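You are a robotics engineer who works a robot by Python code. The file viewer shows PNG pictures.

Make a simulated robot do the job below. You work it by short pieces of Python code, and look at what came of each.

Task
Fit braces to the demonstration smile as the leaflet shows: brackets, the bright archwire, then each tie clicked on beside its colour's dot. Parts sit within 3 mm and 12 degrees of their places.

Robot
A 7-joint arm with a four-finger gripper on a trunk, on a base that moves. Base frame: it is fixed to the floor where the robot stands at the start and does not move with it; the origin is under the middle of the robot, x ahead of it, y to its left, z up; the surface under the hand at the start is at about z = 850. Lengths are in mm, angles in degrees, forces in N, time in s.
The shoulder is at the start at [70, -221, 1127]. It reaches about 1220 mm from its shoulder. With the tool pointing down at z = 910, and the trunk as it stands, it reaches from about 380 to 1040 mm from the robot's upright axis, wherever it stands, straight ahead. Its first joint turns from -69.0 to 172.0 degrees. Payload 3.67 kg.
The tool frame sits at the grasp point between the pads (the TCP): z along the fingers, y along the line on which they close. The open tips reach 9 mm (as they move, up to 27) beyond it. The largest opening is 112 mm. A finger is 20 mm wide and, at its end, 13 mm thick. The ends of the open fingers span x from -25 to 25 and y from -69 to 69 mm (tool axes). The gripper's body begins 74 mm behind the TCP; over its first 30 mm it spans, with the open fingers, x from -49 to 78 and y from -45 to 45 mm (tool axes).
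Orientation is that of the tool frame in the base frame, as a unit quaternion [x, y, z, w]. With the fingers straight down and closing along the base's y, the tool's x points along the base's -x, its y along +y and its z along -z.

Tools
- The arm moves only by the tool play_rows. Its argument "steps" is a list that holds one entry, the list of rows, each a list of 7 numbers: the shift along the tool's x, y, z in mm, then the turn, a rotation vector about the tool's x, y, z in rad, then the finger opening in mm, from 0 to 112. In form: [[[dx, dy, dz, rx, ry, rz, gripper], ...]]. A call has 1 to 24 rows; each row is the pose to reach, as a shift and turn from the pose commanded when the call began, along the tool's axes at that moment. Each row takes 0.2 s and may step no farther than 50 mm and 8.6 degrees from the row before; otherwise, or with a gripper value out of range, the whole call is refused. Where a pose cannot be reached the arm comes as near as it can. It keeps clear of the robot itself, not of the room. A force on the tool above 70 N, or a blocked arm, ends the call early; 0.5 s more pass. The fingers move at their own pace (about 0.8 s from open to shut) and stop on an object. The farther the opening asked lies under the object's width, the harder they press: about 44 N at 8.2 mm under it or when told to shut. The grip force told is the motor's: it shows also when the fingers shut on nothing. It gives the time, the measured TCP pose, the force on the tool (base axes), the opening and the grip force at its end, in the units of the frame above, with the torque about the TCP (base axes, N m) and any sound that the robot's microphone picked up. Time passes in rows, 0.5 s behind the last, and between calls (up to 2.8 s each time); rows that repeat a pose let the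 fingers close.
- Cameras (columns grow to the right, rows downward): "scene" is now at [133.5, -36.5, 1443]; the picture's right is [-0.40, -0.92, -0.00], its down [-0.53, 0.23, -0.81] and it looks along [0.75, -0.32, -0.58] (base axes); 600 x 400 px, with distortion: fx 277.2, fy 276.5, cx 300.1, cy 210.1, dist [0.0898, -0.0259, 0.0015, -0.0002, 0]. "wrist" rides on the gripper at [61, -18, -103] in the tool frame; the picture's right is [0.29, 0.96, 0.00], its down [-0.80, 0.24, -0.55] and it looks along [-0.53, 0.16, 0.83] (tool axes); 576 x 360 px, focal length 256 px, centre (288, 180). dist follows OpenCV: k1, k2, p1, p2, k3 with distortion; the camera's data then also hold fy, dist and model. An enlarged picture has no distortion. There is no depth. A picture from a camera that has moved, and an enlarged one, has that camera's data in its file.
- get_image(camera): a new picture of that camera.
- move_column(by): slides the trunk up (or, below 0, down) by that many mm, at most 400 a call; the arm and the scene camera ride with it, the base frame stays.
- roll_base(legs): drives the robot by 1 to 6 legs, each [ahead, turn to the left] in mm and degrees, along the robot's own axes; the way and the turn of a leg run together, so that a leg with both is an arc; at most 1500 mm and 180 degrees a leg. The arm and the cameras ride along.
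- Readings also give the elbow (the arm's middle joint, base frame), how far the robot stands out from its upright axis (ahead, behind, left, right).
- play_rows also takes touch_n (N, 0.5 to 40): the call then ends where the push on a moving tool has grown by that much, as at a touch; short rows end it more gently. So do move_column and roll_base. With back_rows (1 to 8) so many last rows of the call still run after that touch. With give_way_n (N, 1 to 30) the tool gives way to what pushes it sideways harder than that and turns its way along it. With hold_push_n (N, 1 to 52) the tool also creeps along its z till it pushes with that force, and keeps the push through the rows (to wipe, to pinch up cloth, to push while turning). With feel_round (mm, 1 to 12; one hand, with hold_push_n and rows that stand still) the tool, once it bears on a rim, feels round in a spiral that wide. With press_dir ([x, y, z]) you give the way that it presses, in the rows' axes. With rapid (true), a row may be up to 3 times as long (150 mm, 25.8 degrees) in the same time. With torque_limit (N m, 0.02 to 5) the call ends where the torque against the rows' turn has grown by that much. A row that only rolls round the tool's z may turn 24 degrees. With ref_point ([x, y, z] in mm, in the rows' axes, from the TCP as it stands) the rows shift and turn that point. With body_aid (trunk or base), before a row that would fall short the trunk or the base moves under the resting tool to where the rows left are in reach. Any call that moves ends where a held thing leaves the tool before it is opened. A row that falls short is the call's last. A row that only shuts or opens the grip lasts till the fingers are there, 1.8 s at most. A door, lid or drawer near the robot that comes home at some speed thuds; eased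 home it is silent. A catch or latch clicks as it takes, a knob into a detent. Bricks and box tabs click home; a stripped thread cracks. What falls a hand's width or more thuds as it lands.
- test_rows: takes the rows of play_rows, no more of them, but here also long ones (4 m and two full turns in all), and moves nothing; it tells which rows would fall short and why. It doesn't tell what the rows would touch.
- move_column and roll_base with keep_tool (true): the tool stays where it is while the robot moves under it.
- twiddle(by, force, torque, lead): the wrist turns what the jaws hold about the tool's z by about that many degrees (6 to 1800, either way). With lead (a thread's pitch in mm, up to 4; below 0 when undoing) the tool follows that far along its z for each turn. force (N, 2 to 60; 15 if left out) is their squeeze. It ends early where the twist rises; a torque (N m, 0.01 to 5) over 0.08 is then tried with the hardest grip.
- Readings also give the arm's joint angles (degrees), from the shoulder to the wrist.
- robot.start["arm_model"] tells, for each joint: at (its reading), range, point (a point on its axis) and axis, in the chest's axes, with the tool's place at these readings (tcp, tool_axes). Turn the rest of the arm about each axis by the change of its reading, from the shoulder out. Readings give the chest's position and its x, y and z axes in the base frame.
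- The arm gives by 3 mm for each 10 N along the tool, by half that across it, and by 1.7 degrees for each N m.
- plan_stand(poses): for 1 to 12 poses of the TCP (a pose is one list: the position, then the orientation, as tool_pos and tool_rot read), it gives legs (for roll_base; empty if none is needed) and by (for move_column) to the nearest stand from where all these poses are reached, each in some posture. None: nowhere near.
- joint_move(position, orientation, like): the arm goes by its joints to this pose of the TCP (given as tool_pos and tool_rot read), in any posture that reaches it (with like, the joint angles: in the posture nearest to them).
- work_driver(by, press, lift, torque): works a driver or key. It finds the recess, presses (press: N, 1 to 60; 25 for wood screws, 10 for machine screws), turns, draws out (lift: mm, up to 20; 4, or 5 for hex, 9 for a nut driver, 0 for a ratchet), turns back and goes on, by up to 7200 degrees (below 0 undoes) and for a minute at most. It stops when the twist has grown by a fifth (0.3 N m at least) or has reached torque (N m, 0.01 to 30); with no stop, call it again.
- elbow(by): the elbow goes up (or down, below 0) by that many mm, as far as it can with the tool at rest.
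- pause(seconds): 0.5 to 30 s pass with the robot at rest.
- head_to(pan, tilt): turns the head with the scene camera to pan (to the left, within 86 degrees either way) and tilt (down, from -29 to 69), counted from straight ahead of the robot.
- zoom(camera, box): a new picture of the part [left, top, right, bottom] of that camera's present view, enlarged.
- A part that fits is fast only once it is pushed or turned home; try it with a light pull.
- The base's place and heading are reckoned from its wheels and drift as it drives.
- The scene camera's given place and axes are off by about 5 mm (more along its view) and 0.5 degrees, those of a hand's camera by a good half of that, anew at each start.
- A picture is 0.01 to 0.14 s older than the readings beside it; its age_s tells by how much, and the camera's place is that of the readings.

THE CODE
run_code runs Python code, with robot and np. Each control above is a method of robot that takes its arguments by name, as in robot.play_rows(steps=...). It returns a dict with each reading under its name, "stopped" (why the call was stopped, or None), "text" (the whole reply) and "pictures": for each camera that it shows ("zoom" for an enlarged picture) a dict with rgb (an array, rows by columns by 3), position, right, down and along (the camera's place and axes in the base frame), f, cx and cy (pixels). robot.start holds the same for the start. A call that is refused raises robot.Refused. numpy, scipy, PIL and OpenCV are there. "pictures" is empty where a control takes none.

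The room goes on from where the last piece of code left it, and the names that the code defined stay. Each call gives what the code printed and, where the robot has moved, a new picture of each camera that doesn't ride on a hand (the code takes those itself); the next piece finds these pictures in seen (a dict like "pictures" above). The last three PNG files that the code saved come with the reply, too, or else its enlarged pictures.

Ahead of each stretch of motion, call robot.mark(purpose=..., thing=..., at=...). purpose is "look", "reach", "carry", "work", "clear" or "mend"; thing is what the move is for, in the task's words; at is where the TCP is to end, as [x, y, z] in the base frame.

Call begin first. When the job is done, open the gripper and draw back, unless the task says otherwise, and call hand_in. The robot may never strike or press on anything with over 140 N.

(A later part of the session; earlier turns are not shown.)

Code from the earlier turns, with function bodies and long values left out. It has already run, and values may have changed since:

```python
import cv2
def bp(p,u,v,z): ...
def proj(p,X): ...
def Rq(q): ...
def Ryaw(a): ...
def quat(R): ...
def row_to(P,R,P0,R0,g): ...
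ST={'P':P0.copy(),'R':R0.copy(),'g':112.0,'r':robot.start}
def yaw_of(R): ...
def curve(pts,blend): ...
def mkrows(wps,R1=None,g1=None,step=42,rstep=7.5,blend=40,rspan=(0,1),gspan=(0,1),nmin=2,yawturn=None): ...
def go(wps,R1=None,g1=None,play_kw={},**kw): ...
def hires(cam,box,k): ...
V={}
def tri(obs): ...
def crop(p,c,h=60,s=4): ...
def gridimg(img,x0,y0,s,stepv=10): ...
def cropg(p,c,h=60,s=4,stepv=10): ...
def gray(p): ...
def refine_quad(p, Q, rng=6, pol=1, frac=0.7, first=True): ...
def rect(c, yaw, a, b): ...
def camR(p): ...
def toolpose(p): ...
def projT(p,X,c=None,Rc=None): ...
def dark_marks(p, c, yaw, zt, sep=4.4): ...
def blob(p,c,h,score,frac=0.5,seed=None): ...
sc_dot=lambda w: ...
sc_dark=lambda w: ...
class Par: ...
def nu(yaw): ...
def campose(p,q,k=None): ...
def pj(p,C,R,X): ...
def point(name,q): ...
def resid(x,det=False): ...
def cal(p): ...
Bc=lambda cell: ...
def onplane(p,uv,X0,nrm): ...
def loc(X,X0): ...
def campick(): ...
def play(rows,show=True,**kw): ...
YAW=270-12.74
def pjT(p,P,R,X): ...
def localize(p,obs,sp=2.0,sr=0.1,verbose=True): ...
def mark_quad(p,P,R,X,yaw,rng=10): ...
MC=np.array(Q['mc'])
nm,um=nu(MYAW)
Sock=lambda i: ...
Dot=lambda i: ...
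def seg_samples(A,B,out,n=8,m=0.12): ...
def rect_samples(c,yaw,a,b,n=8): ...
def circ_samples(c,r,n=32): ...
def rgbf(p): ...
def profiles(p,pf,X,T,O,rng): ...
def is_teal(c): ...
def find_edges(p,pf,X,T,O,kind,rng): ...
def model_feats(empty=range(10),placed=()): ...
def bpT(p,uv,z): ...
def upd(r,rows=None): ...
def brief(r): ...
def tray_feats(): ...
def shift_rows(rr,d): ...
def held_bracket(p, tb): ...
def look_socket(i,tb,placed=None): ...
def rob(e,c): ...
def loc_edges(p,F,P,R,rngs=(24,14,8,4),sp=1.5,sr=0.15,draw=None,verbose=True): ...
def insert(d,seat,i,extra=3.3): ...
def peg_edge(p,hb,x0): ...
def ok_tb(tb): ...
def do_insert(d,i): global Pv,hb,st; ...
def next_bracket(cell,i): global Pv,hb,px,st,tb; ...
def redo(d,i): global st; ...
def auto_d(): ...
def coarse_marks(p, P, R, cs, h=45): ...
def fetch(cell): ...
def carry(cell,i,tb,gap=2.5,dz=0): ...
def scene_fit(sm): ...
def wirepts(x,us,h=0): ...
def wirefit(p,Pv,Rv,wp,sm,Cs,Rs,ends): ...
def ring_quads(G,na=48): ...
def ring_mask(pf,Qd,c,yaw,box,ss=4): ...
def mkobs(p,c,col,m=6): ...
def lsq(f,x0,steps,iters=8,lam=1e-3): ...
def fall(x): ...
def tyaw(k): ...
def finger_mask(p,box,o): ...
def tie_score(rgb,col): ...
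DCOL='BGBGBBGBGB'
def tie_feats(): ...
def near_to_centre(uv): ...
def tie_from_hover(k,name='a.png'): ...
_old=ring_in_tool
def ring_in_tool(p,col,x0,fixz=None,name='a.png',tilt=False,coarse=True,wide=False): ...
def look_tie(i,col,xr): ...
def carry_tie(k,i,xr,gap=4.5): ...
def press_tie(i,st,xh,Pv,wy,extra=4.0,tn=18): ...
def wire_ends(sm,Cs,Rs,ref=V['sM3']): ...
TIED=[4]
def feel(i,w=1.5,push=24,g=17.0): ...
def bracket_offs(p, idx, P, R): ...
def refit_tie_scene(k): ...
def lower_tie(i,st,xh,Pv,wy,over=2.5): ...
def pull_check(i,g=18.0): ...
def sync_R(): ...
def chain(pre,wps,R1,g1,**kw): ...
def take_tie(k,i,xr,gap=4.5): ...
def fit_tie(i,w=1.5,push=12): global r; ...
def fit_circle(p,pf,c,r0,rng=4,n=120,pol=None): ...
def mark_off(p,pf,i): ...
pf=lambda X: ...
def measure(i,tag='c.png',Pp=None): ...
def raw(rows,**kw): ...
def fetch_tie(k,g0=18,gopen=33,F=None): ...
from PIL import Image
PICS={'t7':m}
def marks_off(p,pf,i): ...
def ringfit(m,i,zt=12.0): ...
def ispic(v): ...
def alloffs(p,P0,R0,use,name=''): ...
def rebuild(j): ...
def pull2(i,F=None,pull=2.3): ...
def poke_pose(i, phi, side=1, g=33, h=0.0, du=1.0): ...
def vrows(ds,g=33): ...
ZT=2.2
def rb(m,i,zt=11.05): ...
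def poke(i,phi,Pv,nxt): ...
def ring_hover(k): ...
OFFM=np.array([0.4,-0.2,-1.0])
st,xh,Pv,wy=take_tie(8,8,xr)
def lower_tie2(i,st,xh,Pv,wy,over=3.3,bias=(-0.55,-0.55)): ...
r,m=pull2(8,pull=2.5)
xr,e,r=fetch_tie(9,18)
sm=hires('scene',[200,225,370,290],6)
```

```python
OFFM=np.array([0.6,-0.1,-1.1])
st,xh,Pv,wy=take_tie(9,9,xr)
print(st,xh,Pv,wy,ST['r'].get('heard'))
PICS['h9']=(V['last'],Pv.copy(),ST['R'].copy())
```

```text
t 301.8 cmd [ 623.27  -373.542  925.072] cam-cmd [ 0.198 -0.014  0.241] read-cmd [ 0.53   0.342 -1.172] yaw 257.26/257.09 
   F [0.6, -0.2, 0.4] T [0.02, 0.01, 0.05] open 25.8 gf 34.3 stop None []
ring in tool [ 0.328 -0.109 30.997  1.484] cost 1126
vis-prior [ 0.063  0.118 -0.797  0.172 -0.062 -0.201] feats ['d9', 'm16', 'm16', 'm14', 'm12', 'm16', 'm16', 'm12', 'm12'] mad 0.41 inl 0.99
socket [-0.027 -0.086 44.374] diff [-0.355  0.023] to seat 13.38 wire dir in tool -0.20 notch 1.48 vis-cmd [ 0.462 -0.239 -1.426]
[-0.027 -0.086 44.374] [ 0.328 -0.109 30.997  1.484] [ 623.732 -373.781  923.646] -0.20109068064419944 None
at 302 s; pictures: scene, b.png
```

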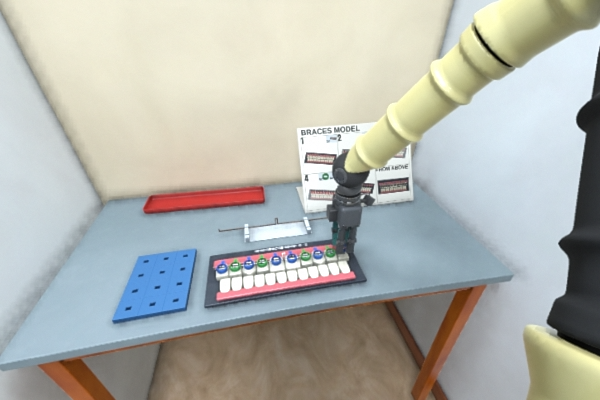

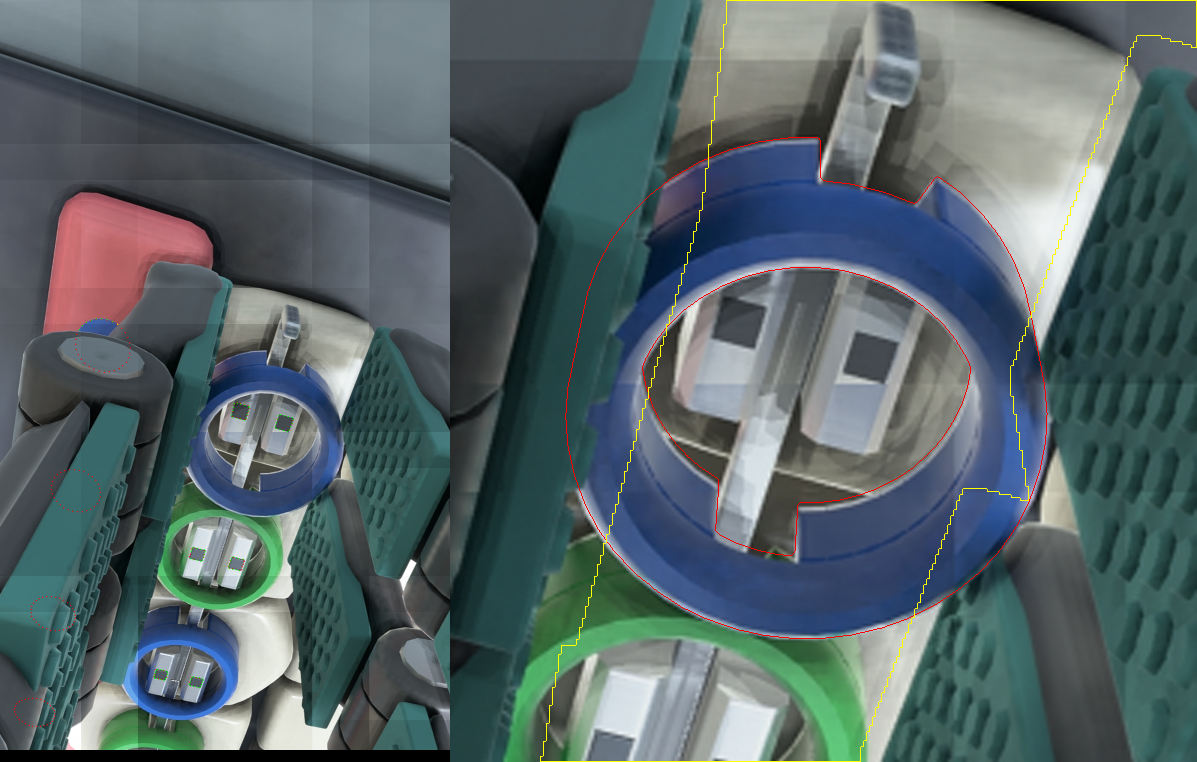

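```python
r=lower_tie2(9,st,xh,Pv,wy,over=3.4,bias=(-0.3,-0.3))
m=measure(9,'d.png'); PICS['t9a']=m
alloffs(m[0],m[1],m[2],[6,7,8],'after press'); rb(m,8)
```

```text
d [-0.271  0.014] turn 0.0
t 303.3 cmd [ 623.676 -373.048  907.995] cam-cmd [-0.15  -0.402  3.1  ] read-cmd [0.624 0.948 1.805] yaw 257.26/257.04 
   F [-2.8, -4.0, 7.0] T [-0.07, 0.16, 0.02] open 25.8 gf 33.7 stop None ['heard: snap']
Traceback (most recent call last):
  File "code148", line 2, in <module>
    m=measure(9,'d.png'); PICS['t9a']=m
  File "code99", line 6, in measure
    Pv2,Rv2=loc_edges(p,tie_feats(),Pp,ST['R']); s=Rv2.T@(Sock(i)-Pv2)
            ~~~~~~~~~^^^^^^^^^^^^^^^^^^^^^^^^^^
  File "code35", line 13, in loc_edges
    X,N,U=[np.array(a) for a in zip(*E)]
    ^^^^^
ValueError: not enough values to unpack (expected 3, got 0)
at 303 s; pictures: scene, 2515_zoom.png, 2516_zoom.png, 2517_zoom.png
```

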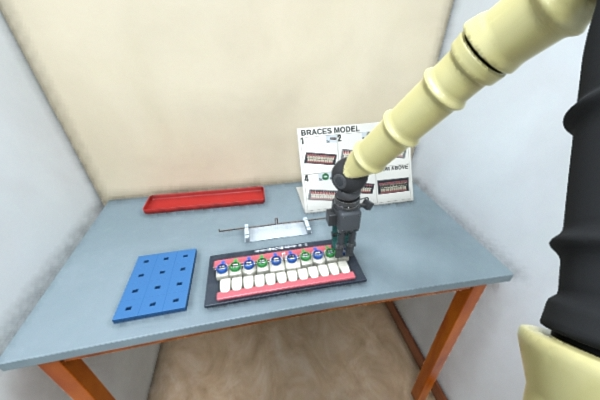

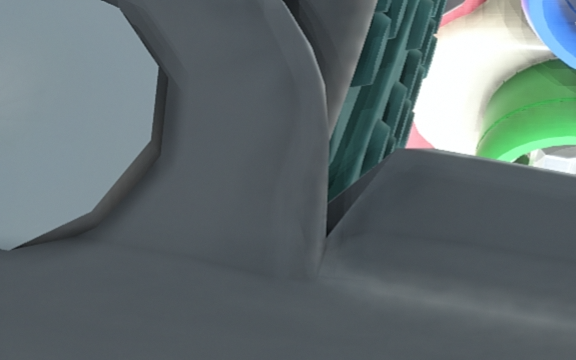

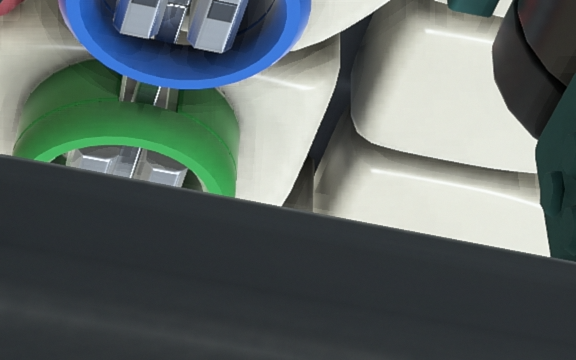

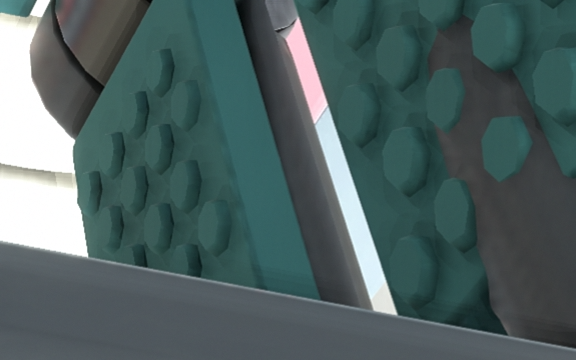

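```python
def feats_marks(): return [f for f in tie_feats() if f[0]=='mark']
def measure(i,tag='c.png',Pp=None):
    p=hires('wrist',[150,0,400,300],6); V['last']=p
    Pp=np.array([*Sock(i)[:2],909.5]) if Pp is None else Pp
    Pv2,Rv2=loc_edges(p,feats_marks(),Pp,ST['R'],rngs=(14,8,4)); s=Rv2.T@(Sock(i)-Pv2)
    x,e,im=_old(p,DCOL[i],[0,0,s[2],yaw_of(Rv2)-YAW],10.0,tag,False,False)
    print('socket in tool',s,'ring',x,'ring-socket',x[:3]-s,'TCP',Pv2)
    return p,Pv2,Rv2,s,x
m=measure(9,'c.png'); PICS['t9a']=m
rb(m,8)
r,m=pull2(9,pull=2.5); PICS['t9b']=m
```

```text
vis-prior [ 0.027 -0.011  0.486 -0.019  0.035 -0.197] feats ['m16', 'm16', 'm13', 'm16', 'm16', 'm16'] mad 0.44 inl 1.00
ring in tool [ 0.386  0.07  30.915  0.833] cost 2484
socket in tool [-0.019  0.013 30.714] ring [ 0.386  0.07  30.915  0.833] ring-socket [0.405 0.058 0.201] TCP [ 623.897 -373.653  909.986]
tooth 8 bracket - ring (n,u) [0.008 0.039] spread [0.037 0.011] 59
t 304.2 cmd [ 623.116 -373.848  911.513] cam-cmd [ 1.559  0.561 -1.324] read-cmd [ 1.284  1.648 -1.713] yaw 257.26/256.94 
   F [0.2, 1.7, -5.1] T [0.06, 0.15, -0.03] open 25.8 gf 34.8 stop None []
vis-prior [ 0.027 -0.204  0.716  0.027  0.038 -0.204] feats ['m16', 'm16', 'm14', 'm16', 'm16', 'm16'] mad 0.45 inl 1.00
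ring in tool [ 0.225  0.101 31.176  0.828] cost 2451
socket in tool [-0.183  0.048 30.945] ring [ 0.225  0.101 31.176  0.828] ring-socket [0.408 0.053 0.232] TCP [ 623.897 -373.845  910.216]
mean None heard None
at 304 s; pictures: scene, c.png, d.png
```

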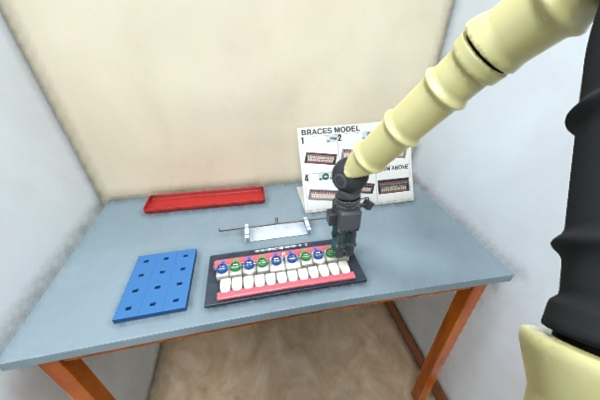

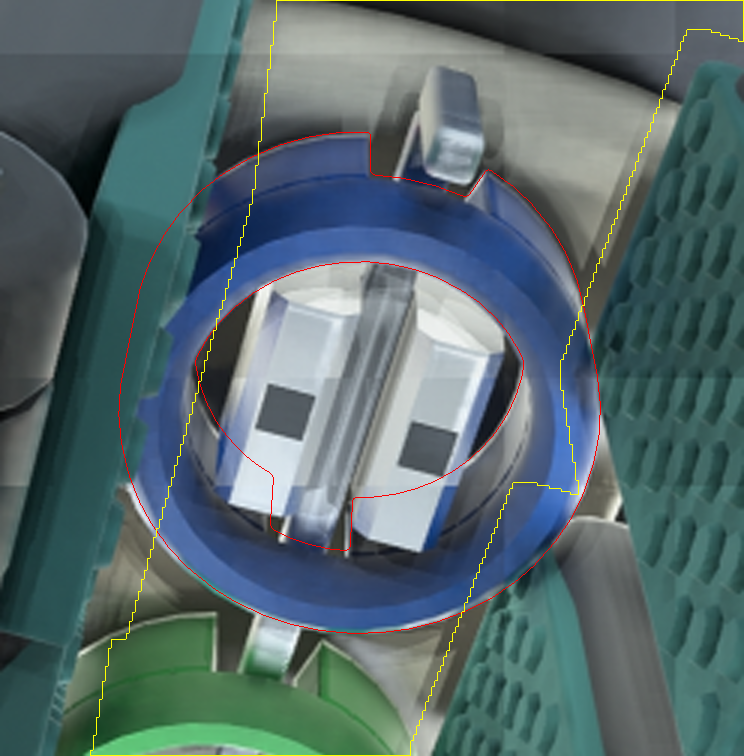

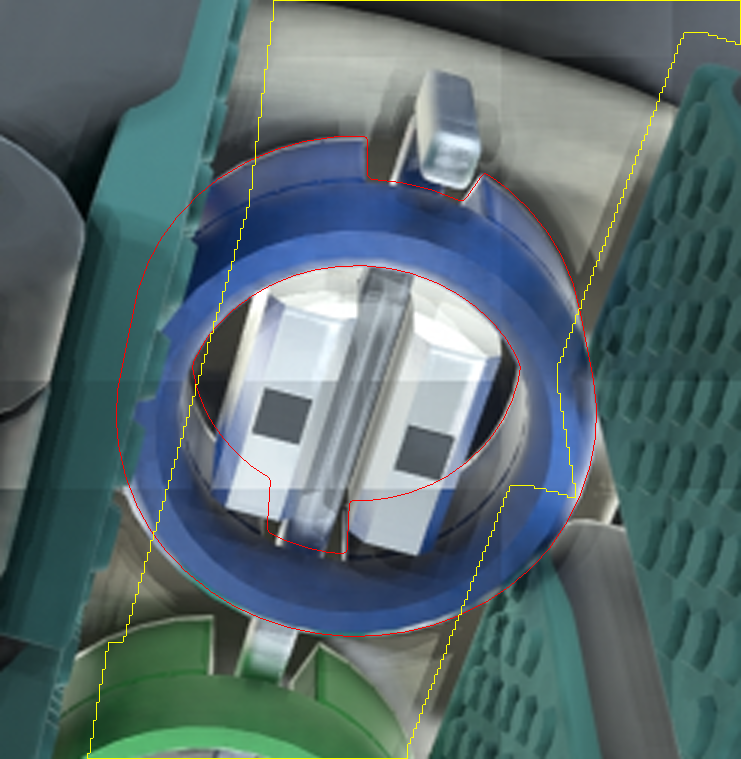

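```python
TIED.append(9)
F=np.array(ST['r']['contact_force']); Ft=ST['R'].T@F; dx,dy=Ft[:2]/6; dn=(1.0-F[2])/2.7-0.3
OFFK=np.array([1.2,0.2,-0.7]); H,RH=poke_pose(8,22,h=ZT+5.5); Hc=H-OFFK; P=ST['P']
robot.mark(purpose='mend',thing='bracket on the ninth tooth: make sure it is pressed home',at=(H-[0,0,5.5]).tolist())
pre=[[dx,dy,dn,0,0,0,18],[dx,dy,dn,0,0,0,18],[dx,dy,dn,0,0,0,33],[dx,dy,dn-6,0,0,0,33],[dx,dy,dn-16,0,0,0,33]]
rows=chain(pre,[[P[0],P[1],940],[Hc[0],Hc[1],939],Hc],RH,33,step=14,blend=[6,5],rspan=(0.1,0.85))
t=robot.test_rows(steps=[rows])['text']; print(len(rows),t); assert 'every row' in t
r=play(rows)
p=hires('wrist',[150,0,430,300],6); dr=p['rgb'].copy()
Pv,Rv=loc_edges(p,tie_feats(),H,ST['R'],draw=dr); print('from hover',Pv-H)
PICS['k8h']=(p,Pv,Rv)
Image.fromarray(cv2.resize(dr[0:1700,300:1500],None,fx=0.55,fy=0.55,interpolation=cv2.INTER_AREA)).save('a.png')
```

```text
11 every row is in reach
t 307.0 cmd [ 649.264 -355.951  930.911] cam-cmd [ 1.591 -0.823  0.373] read-cmd [ 1.036  0.851 -1.111] yaw 257.26/257.54 
   F [-0.4, -0.9, -0.1] T [0.06, -0.01, -0.01] open 32.9 gf 0.1 stop None []
vis-prior [-0.211 -0.561  0.06   0.312 -0.133  0.19 ] feats ['d19', 'd32', 'd27', 'd27', 'm16', 'm10', 'm13', 'm12'] mad 0.44 inl 0.99
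from hover [-0.211 -0.561  0.06 ]
at 307 s; pictures: scene, a.png
```

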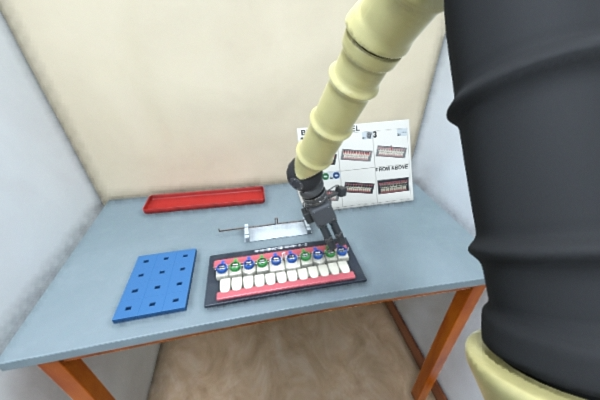

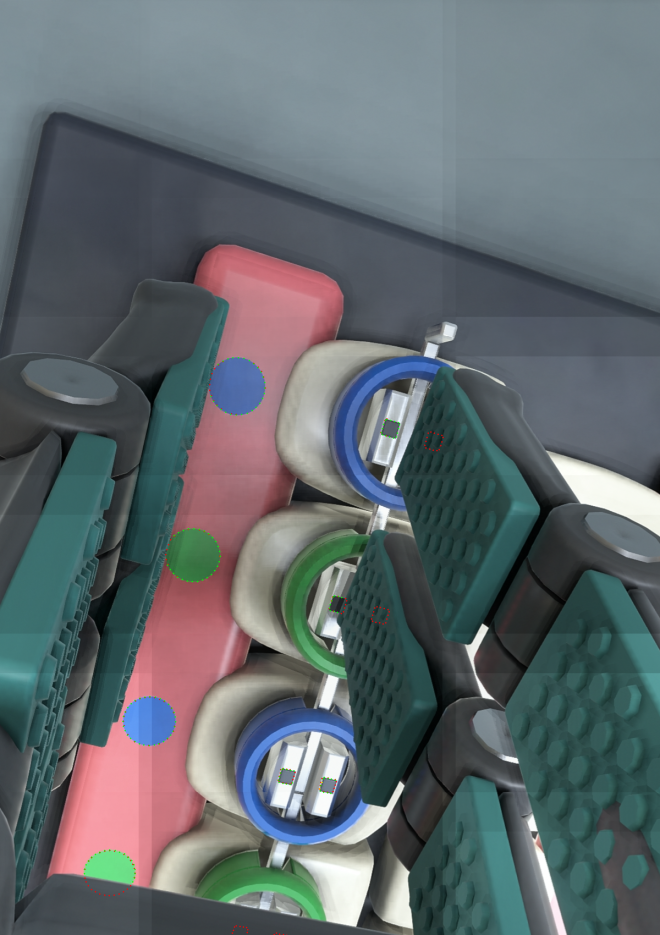

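```python
T,_=poke_pose(8,22,h=ZT); d=T-Pv; c=d[:2]*0.8
r=play(vrows([[*c,d[2]*0.6],[*c,d[2]-1],[*c,d[2]-3.5],[*c,d[2]-5.5]]),touch_n=10)
print(r.get('heard'),r['stopped'])
p=hires('wrist',[150,0,430,300],6)
Pv,Rv=loc_edges(p,tie_feats(),T,ST['R']); print('from planned touch',Pv-T)
Image.fromarray(p['rgb'][800:1500,700:1400]).save('a.png')
```

```text
t 308.5 cmd [ 649.433 -355.502  925.213] cam-cmd [0.424 2.396 0.613] read-cmd [ 0.867  0.702 -1.613] yaw 257.26/257.48 
   F [1.6, -0.4, 3.0] T [0.03, 0.01, -0.02] open 32.9 gf 0.0 stop stopped in row 4: the force on the tool changed by as much as was aske []
None stopped in row 4: the force on the tool changed by as much as was asked; the commanded pose now lies on the row's line, as far along as the tool got
vis-prior [-0.218  0.839 -0.137  0.345 -0.152  0.199] feats ['d15', 'd32', 'd26', 'd25', 'm16', 'm6', 'm14', 'm12'] mad 0.48 inl 1.00
from planned touch [-0.218  0.839 -0.137]
at 308 s; pictures: scene, a.png
```

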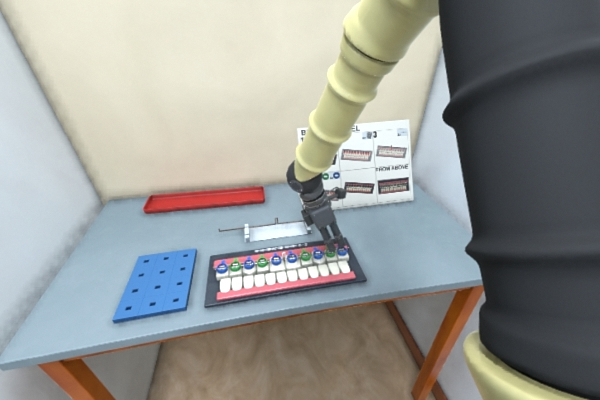

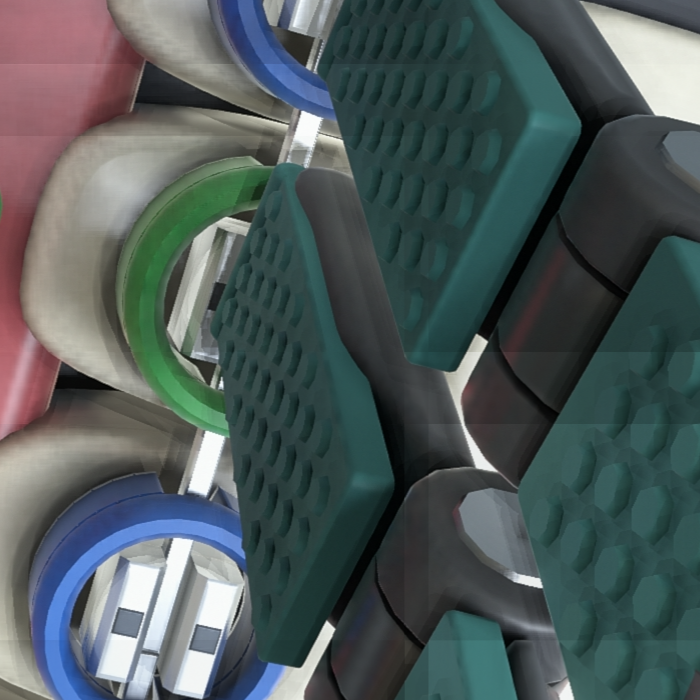

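```python
P=ST['P']; E=np.array([605.,-345.,1050.])
robot.mark(purpose='clear',thing='finished braces',at=E.tolist())
pre=vrows([[0,0,4],[0,0,16]])
rows=chain(pre,[[P[0],P[1],985],E],Ryaw(YAW),80,step=40,blend=[25],rspan=(0.1,0.9),gspan=(0.3,1.0))
t=robot.test_rows(steps=[rows])['text']; print(len(rows),t); assert 'every row' in t
r=play(rows)
p=hires('wrist',[130,0,460,260],6); V['end']=p
Image.fromarray(cv2.resize(p['rgb'],None,fx=0.65,fy=0.65,interpolation=cv2.INTER_AREA)).save('a.png')
sm=hires('scene',[200,225,375,305],6); Image.fromarray(sm['rgb']).save('b.png')
lf=hires('scene',[295,115,420,215],6); Image.fromarray(lf['rgb']).save('c.png')
```

```text
7 every row is in reach
t 310.4 cmd [ 605. -345. 1050.] cam-cmd [ 0.997  1.422 -0.03 ] read-cmd [ 1.9  1.2 -0.5] yaw 257.26/257.53 
   F [-0.6, 0.0, -0.7] T [0.0, 0.02, -0.02] open 79.9 gf 0.1 stop None []
at 310 s; pictures: scene, a.png, b.png, c.png
```

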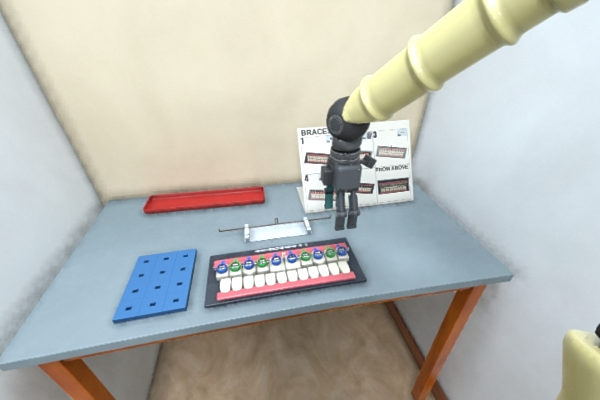

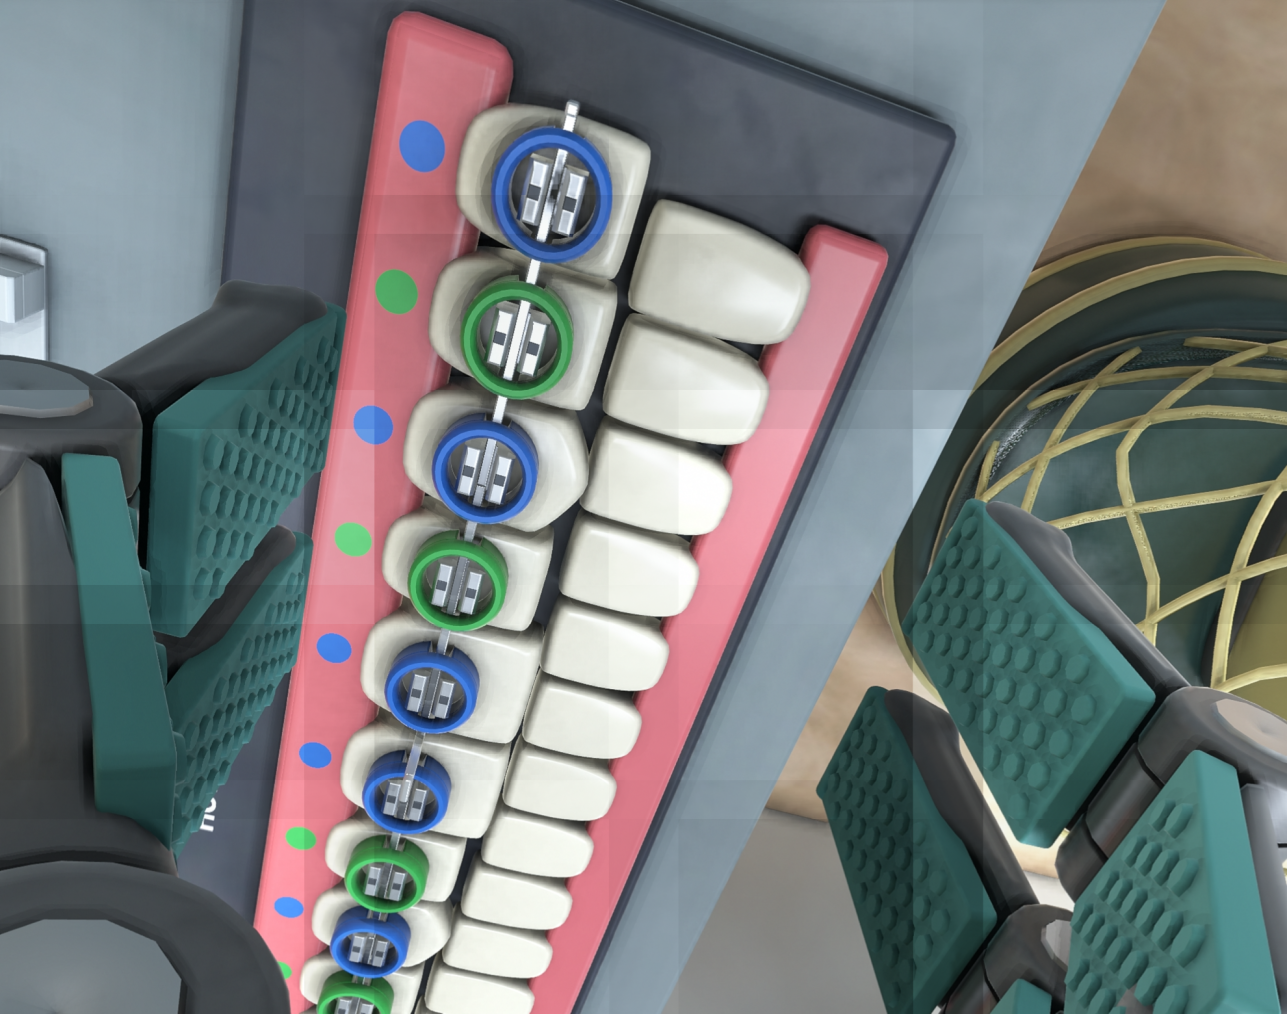

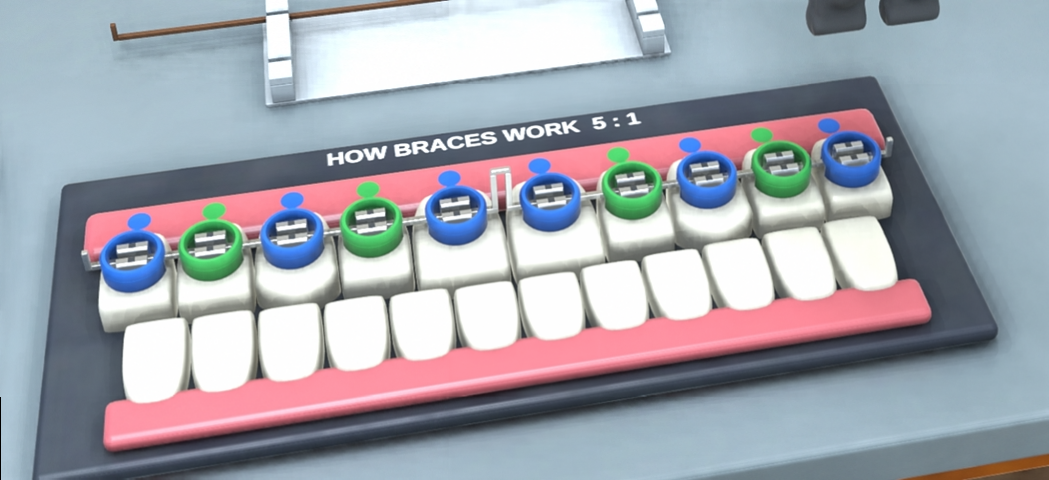

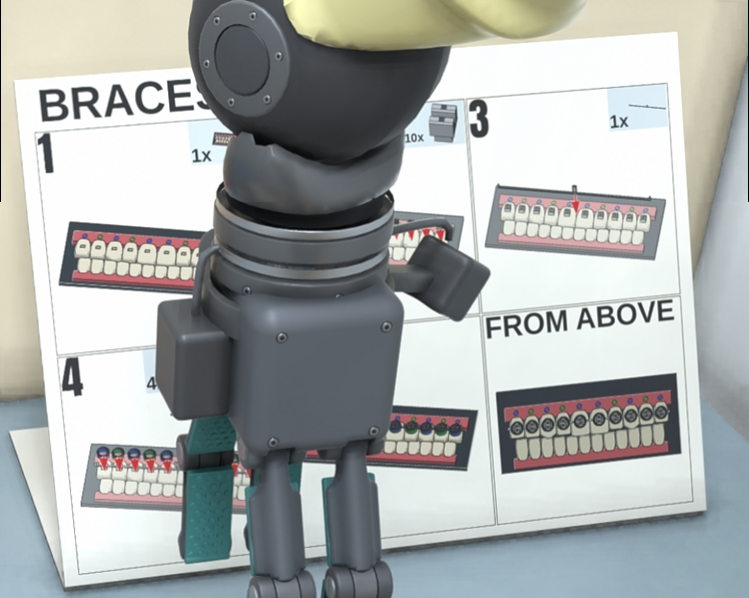

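```python
p=hires('wrist',[190,10,330,300],6); dr=p['rgb'].copy()
Pv,Rv=loc_edges(p,tie_feats(),0.5*(ST['P']+ST['Pm'])+[0.3,-0.5,-0.5],ST['R'],sp=2.5,sr=0.3,draw=dr)
pf=lambda X:pjT(p,Pv,Rv,X)
for i in range(10):
    try:
        b,nb=marks_off(p,pf,i); x,n,md,U=fit_circle(p,pf,Sock(i)+[0,0,11.05],11.45,rng=3); print(i,'bracket',np.round(b,2),nb,'ring',np.round(x[:2],2),n)
    except Exception as ex: print(i,'not seen')
d2=p['rgb'].copy()
for X in [MC+u*um+[0,0,z] for u in (-3,3) for z in (10,20,30)]+[MC+u*um+[0,0,z] for u in (-190,190) for z in (7,17)]:
    q=pf(np.array([X]))[0]; cv2.circle(d2,tuple(np.round(q).astype(int)),2,(255,0,0),-1)
q=np.round(pf(np.array([MC+[0,0,18]]))[0]).astype(int); q2=np.round(pf(np.array([MC-185*um+[0,0,10]]))[0]).astype(int)
A=cv2.resize(d2[q[1]-90:q[1]+90,q[0]-90:q[0]+90],None,fx=3,fy=3,interpolation=cv2.INTER_CUBIC); B=cv2.resize(d2[max(0,q2[1]-90):max(0,q2[1]-90)+180,q2[0]-90:q2[0]+90],None,fx=3,fy=3,interpolation=cv2.INTER_CUBIC)
Image.fromarray(np.hstack([A,B])).save('a.png')
sm=hires('scene',[200,225,375,305],6); old=V['sM3']
Image.fromarray(np.vstack([old['rgb'][120:330,:1010],sm['rgb'][120:330,:1010]])).save('b.png')
s0_=robot.start['pictures']['scene']['rgb']; s1_=robot.get_image(camera='scene')['pictures']['scene']['rgb']
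Image.fromarray(cv2.resize(np.vstack([s0_[110:340,60:520],s1_[110:340,60:520]]),None,fx=2,fy=2,interpolation=cv2.INTER_CUBIC)).save('c.png')
```

```text
vis-prior [-1.02   1.348 -0.516 -0.302 -0.576  0.328] feats ['d12', 'd32', 'd32', 'd32', 'd32', 'd32', 'd32', 'd32', 'd32', 'm16', 'm16', 'm12', 'm14', 'm12', 'm8', 'm12', 'm8', 'm14', 'm10', 'm12', 'm15', 'm11', 'm9', 'm11', 'm12', 'm12', 'm10'] mad 0.19 inl 1.00
0 not seen
1 bracket [-0.07  0.14] 44 ring [-0.21  0.27] 59
2 bracket [-0.    0.11] 48 ring [-0.17  0.15] 77
3 bracket [-0.02  0.07] 43 ring [-0.14  0.06] 73
4 bracket [-0.05  0.04] 55 ring [-0.13  0.04] 75
5 bracket [-0.05  0.02] 49 ring [-0.12  0.01] 83
6 bracket [0.03 0.01] 40 ring [-0.12 -0.02] 104
7 bracket [0.03 0.01] 40 ring [-0.11 -0.01] 115
8 bracket [-0.02  0.02] 52 ring [-0.09  0.01] 117
9 bracket [-0.08  0.01] 64 ring [-0.11  0.01] 118
at 310 s; pictures: a.png, b.png, c.png
```

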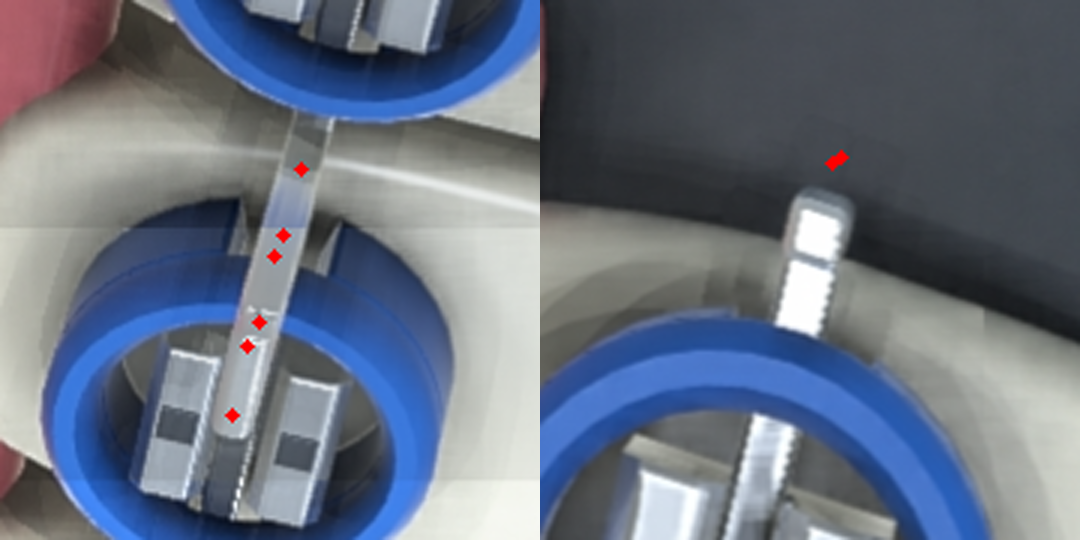

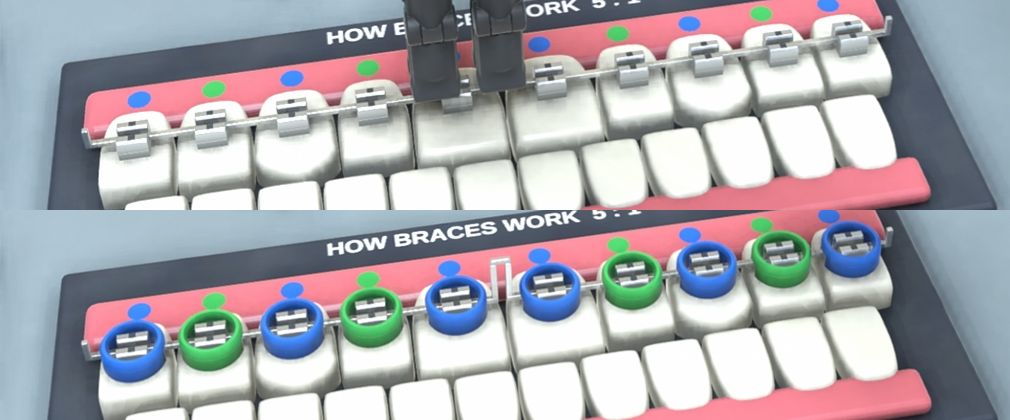

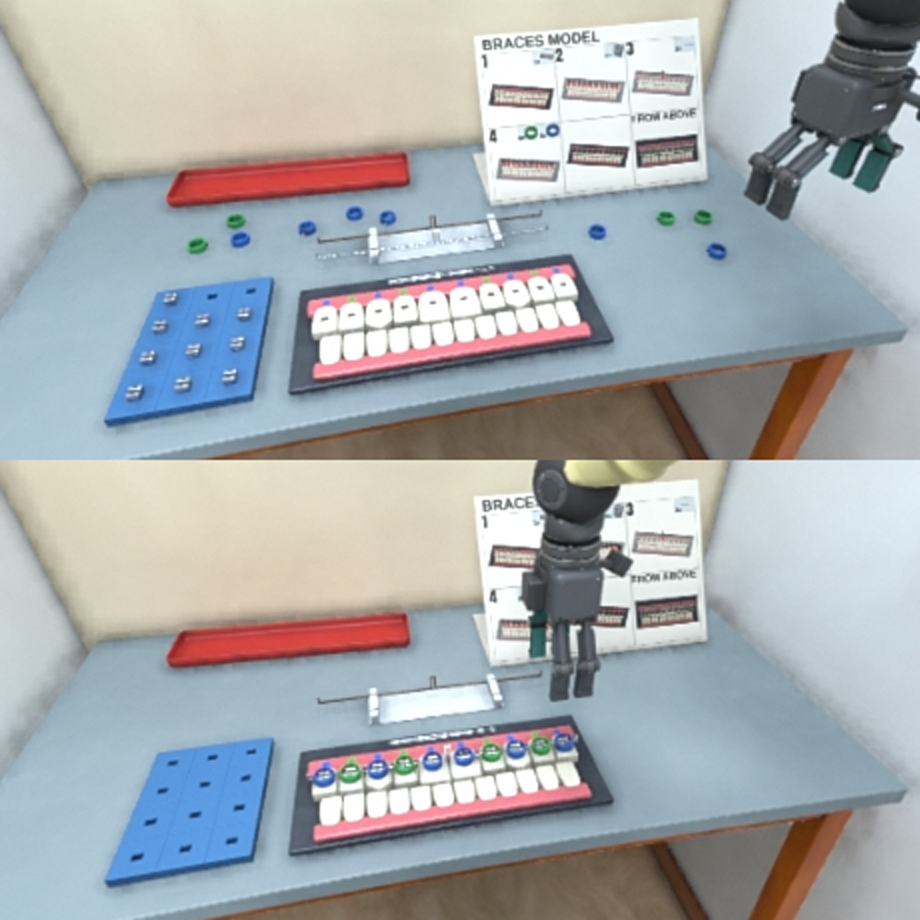

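Request:
hand_in()

```text
Handed in.
```

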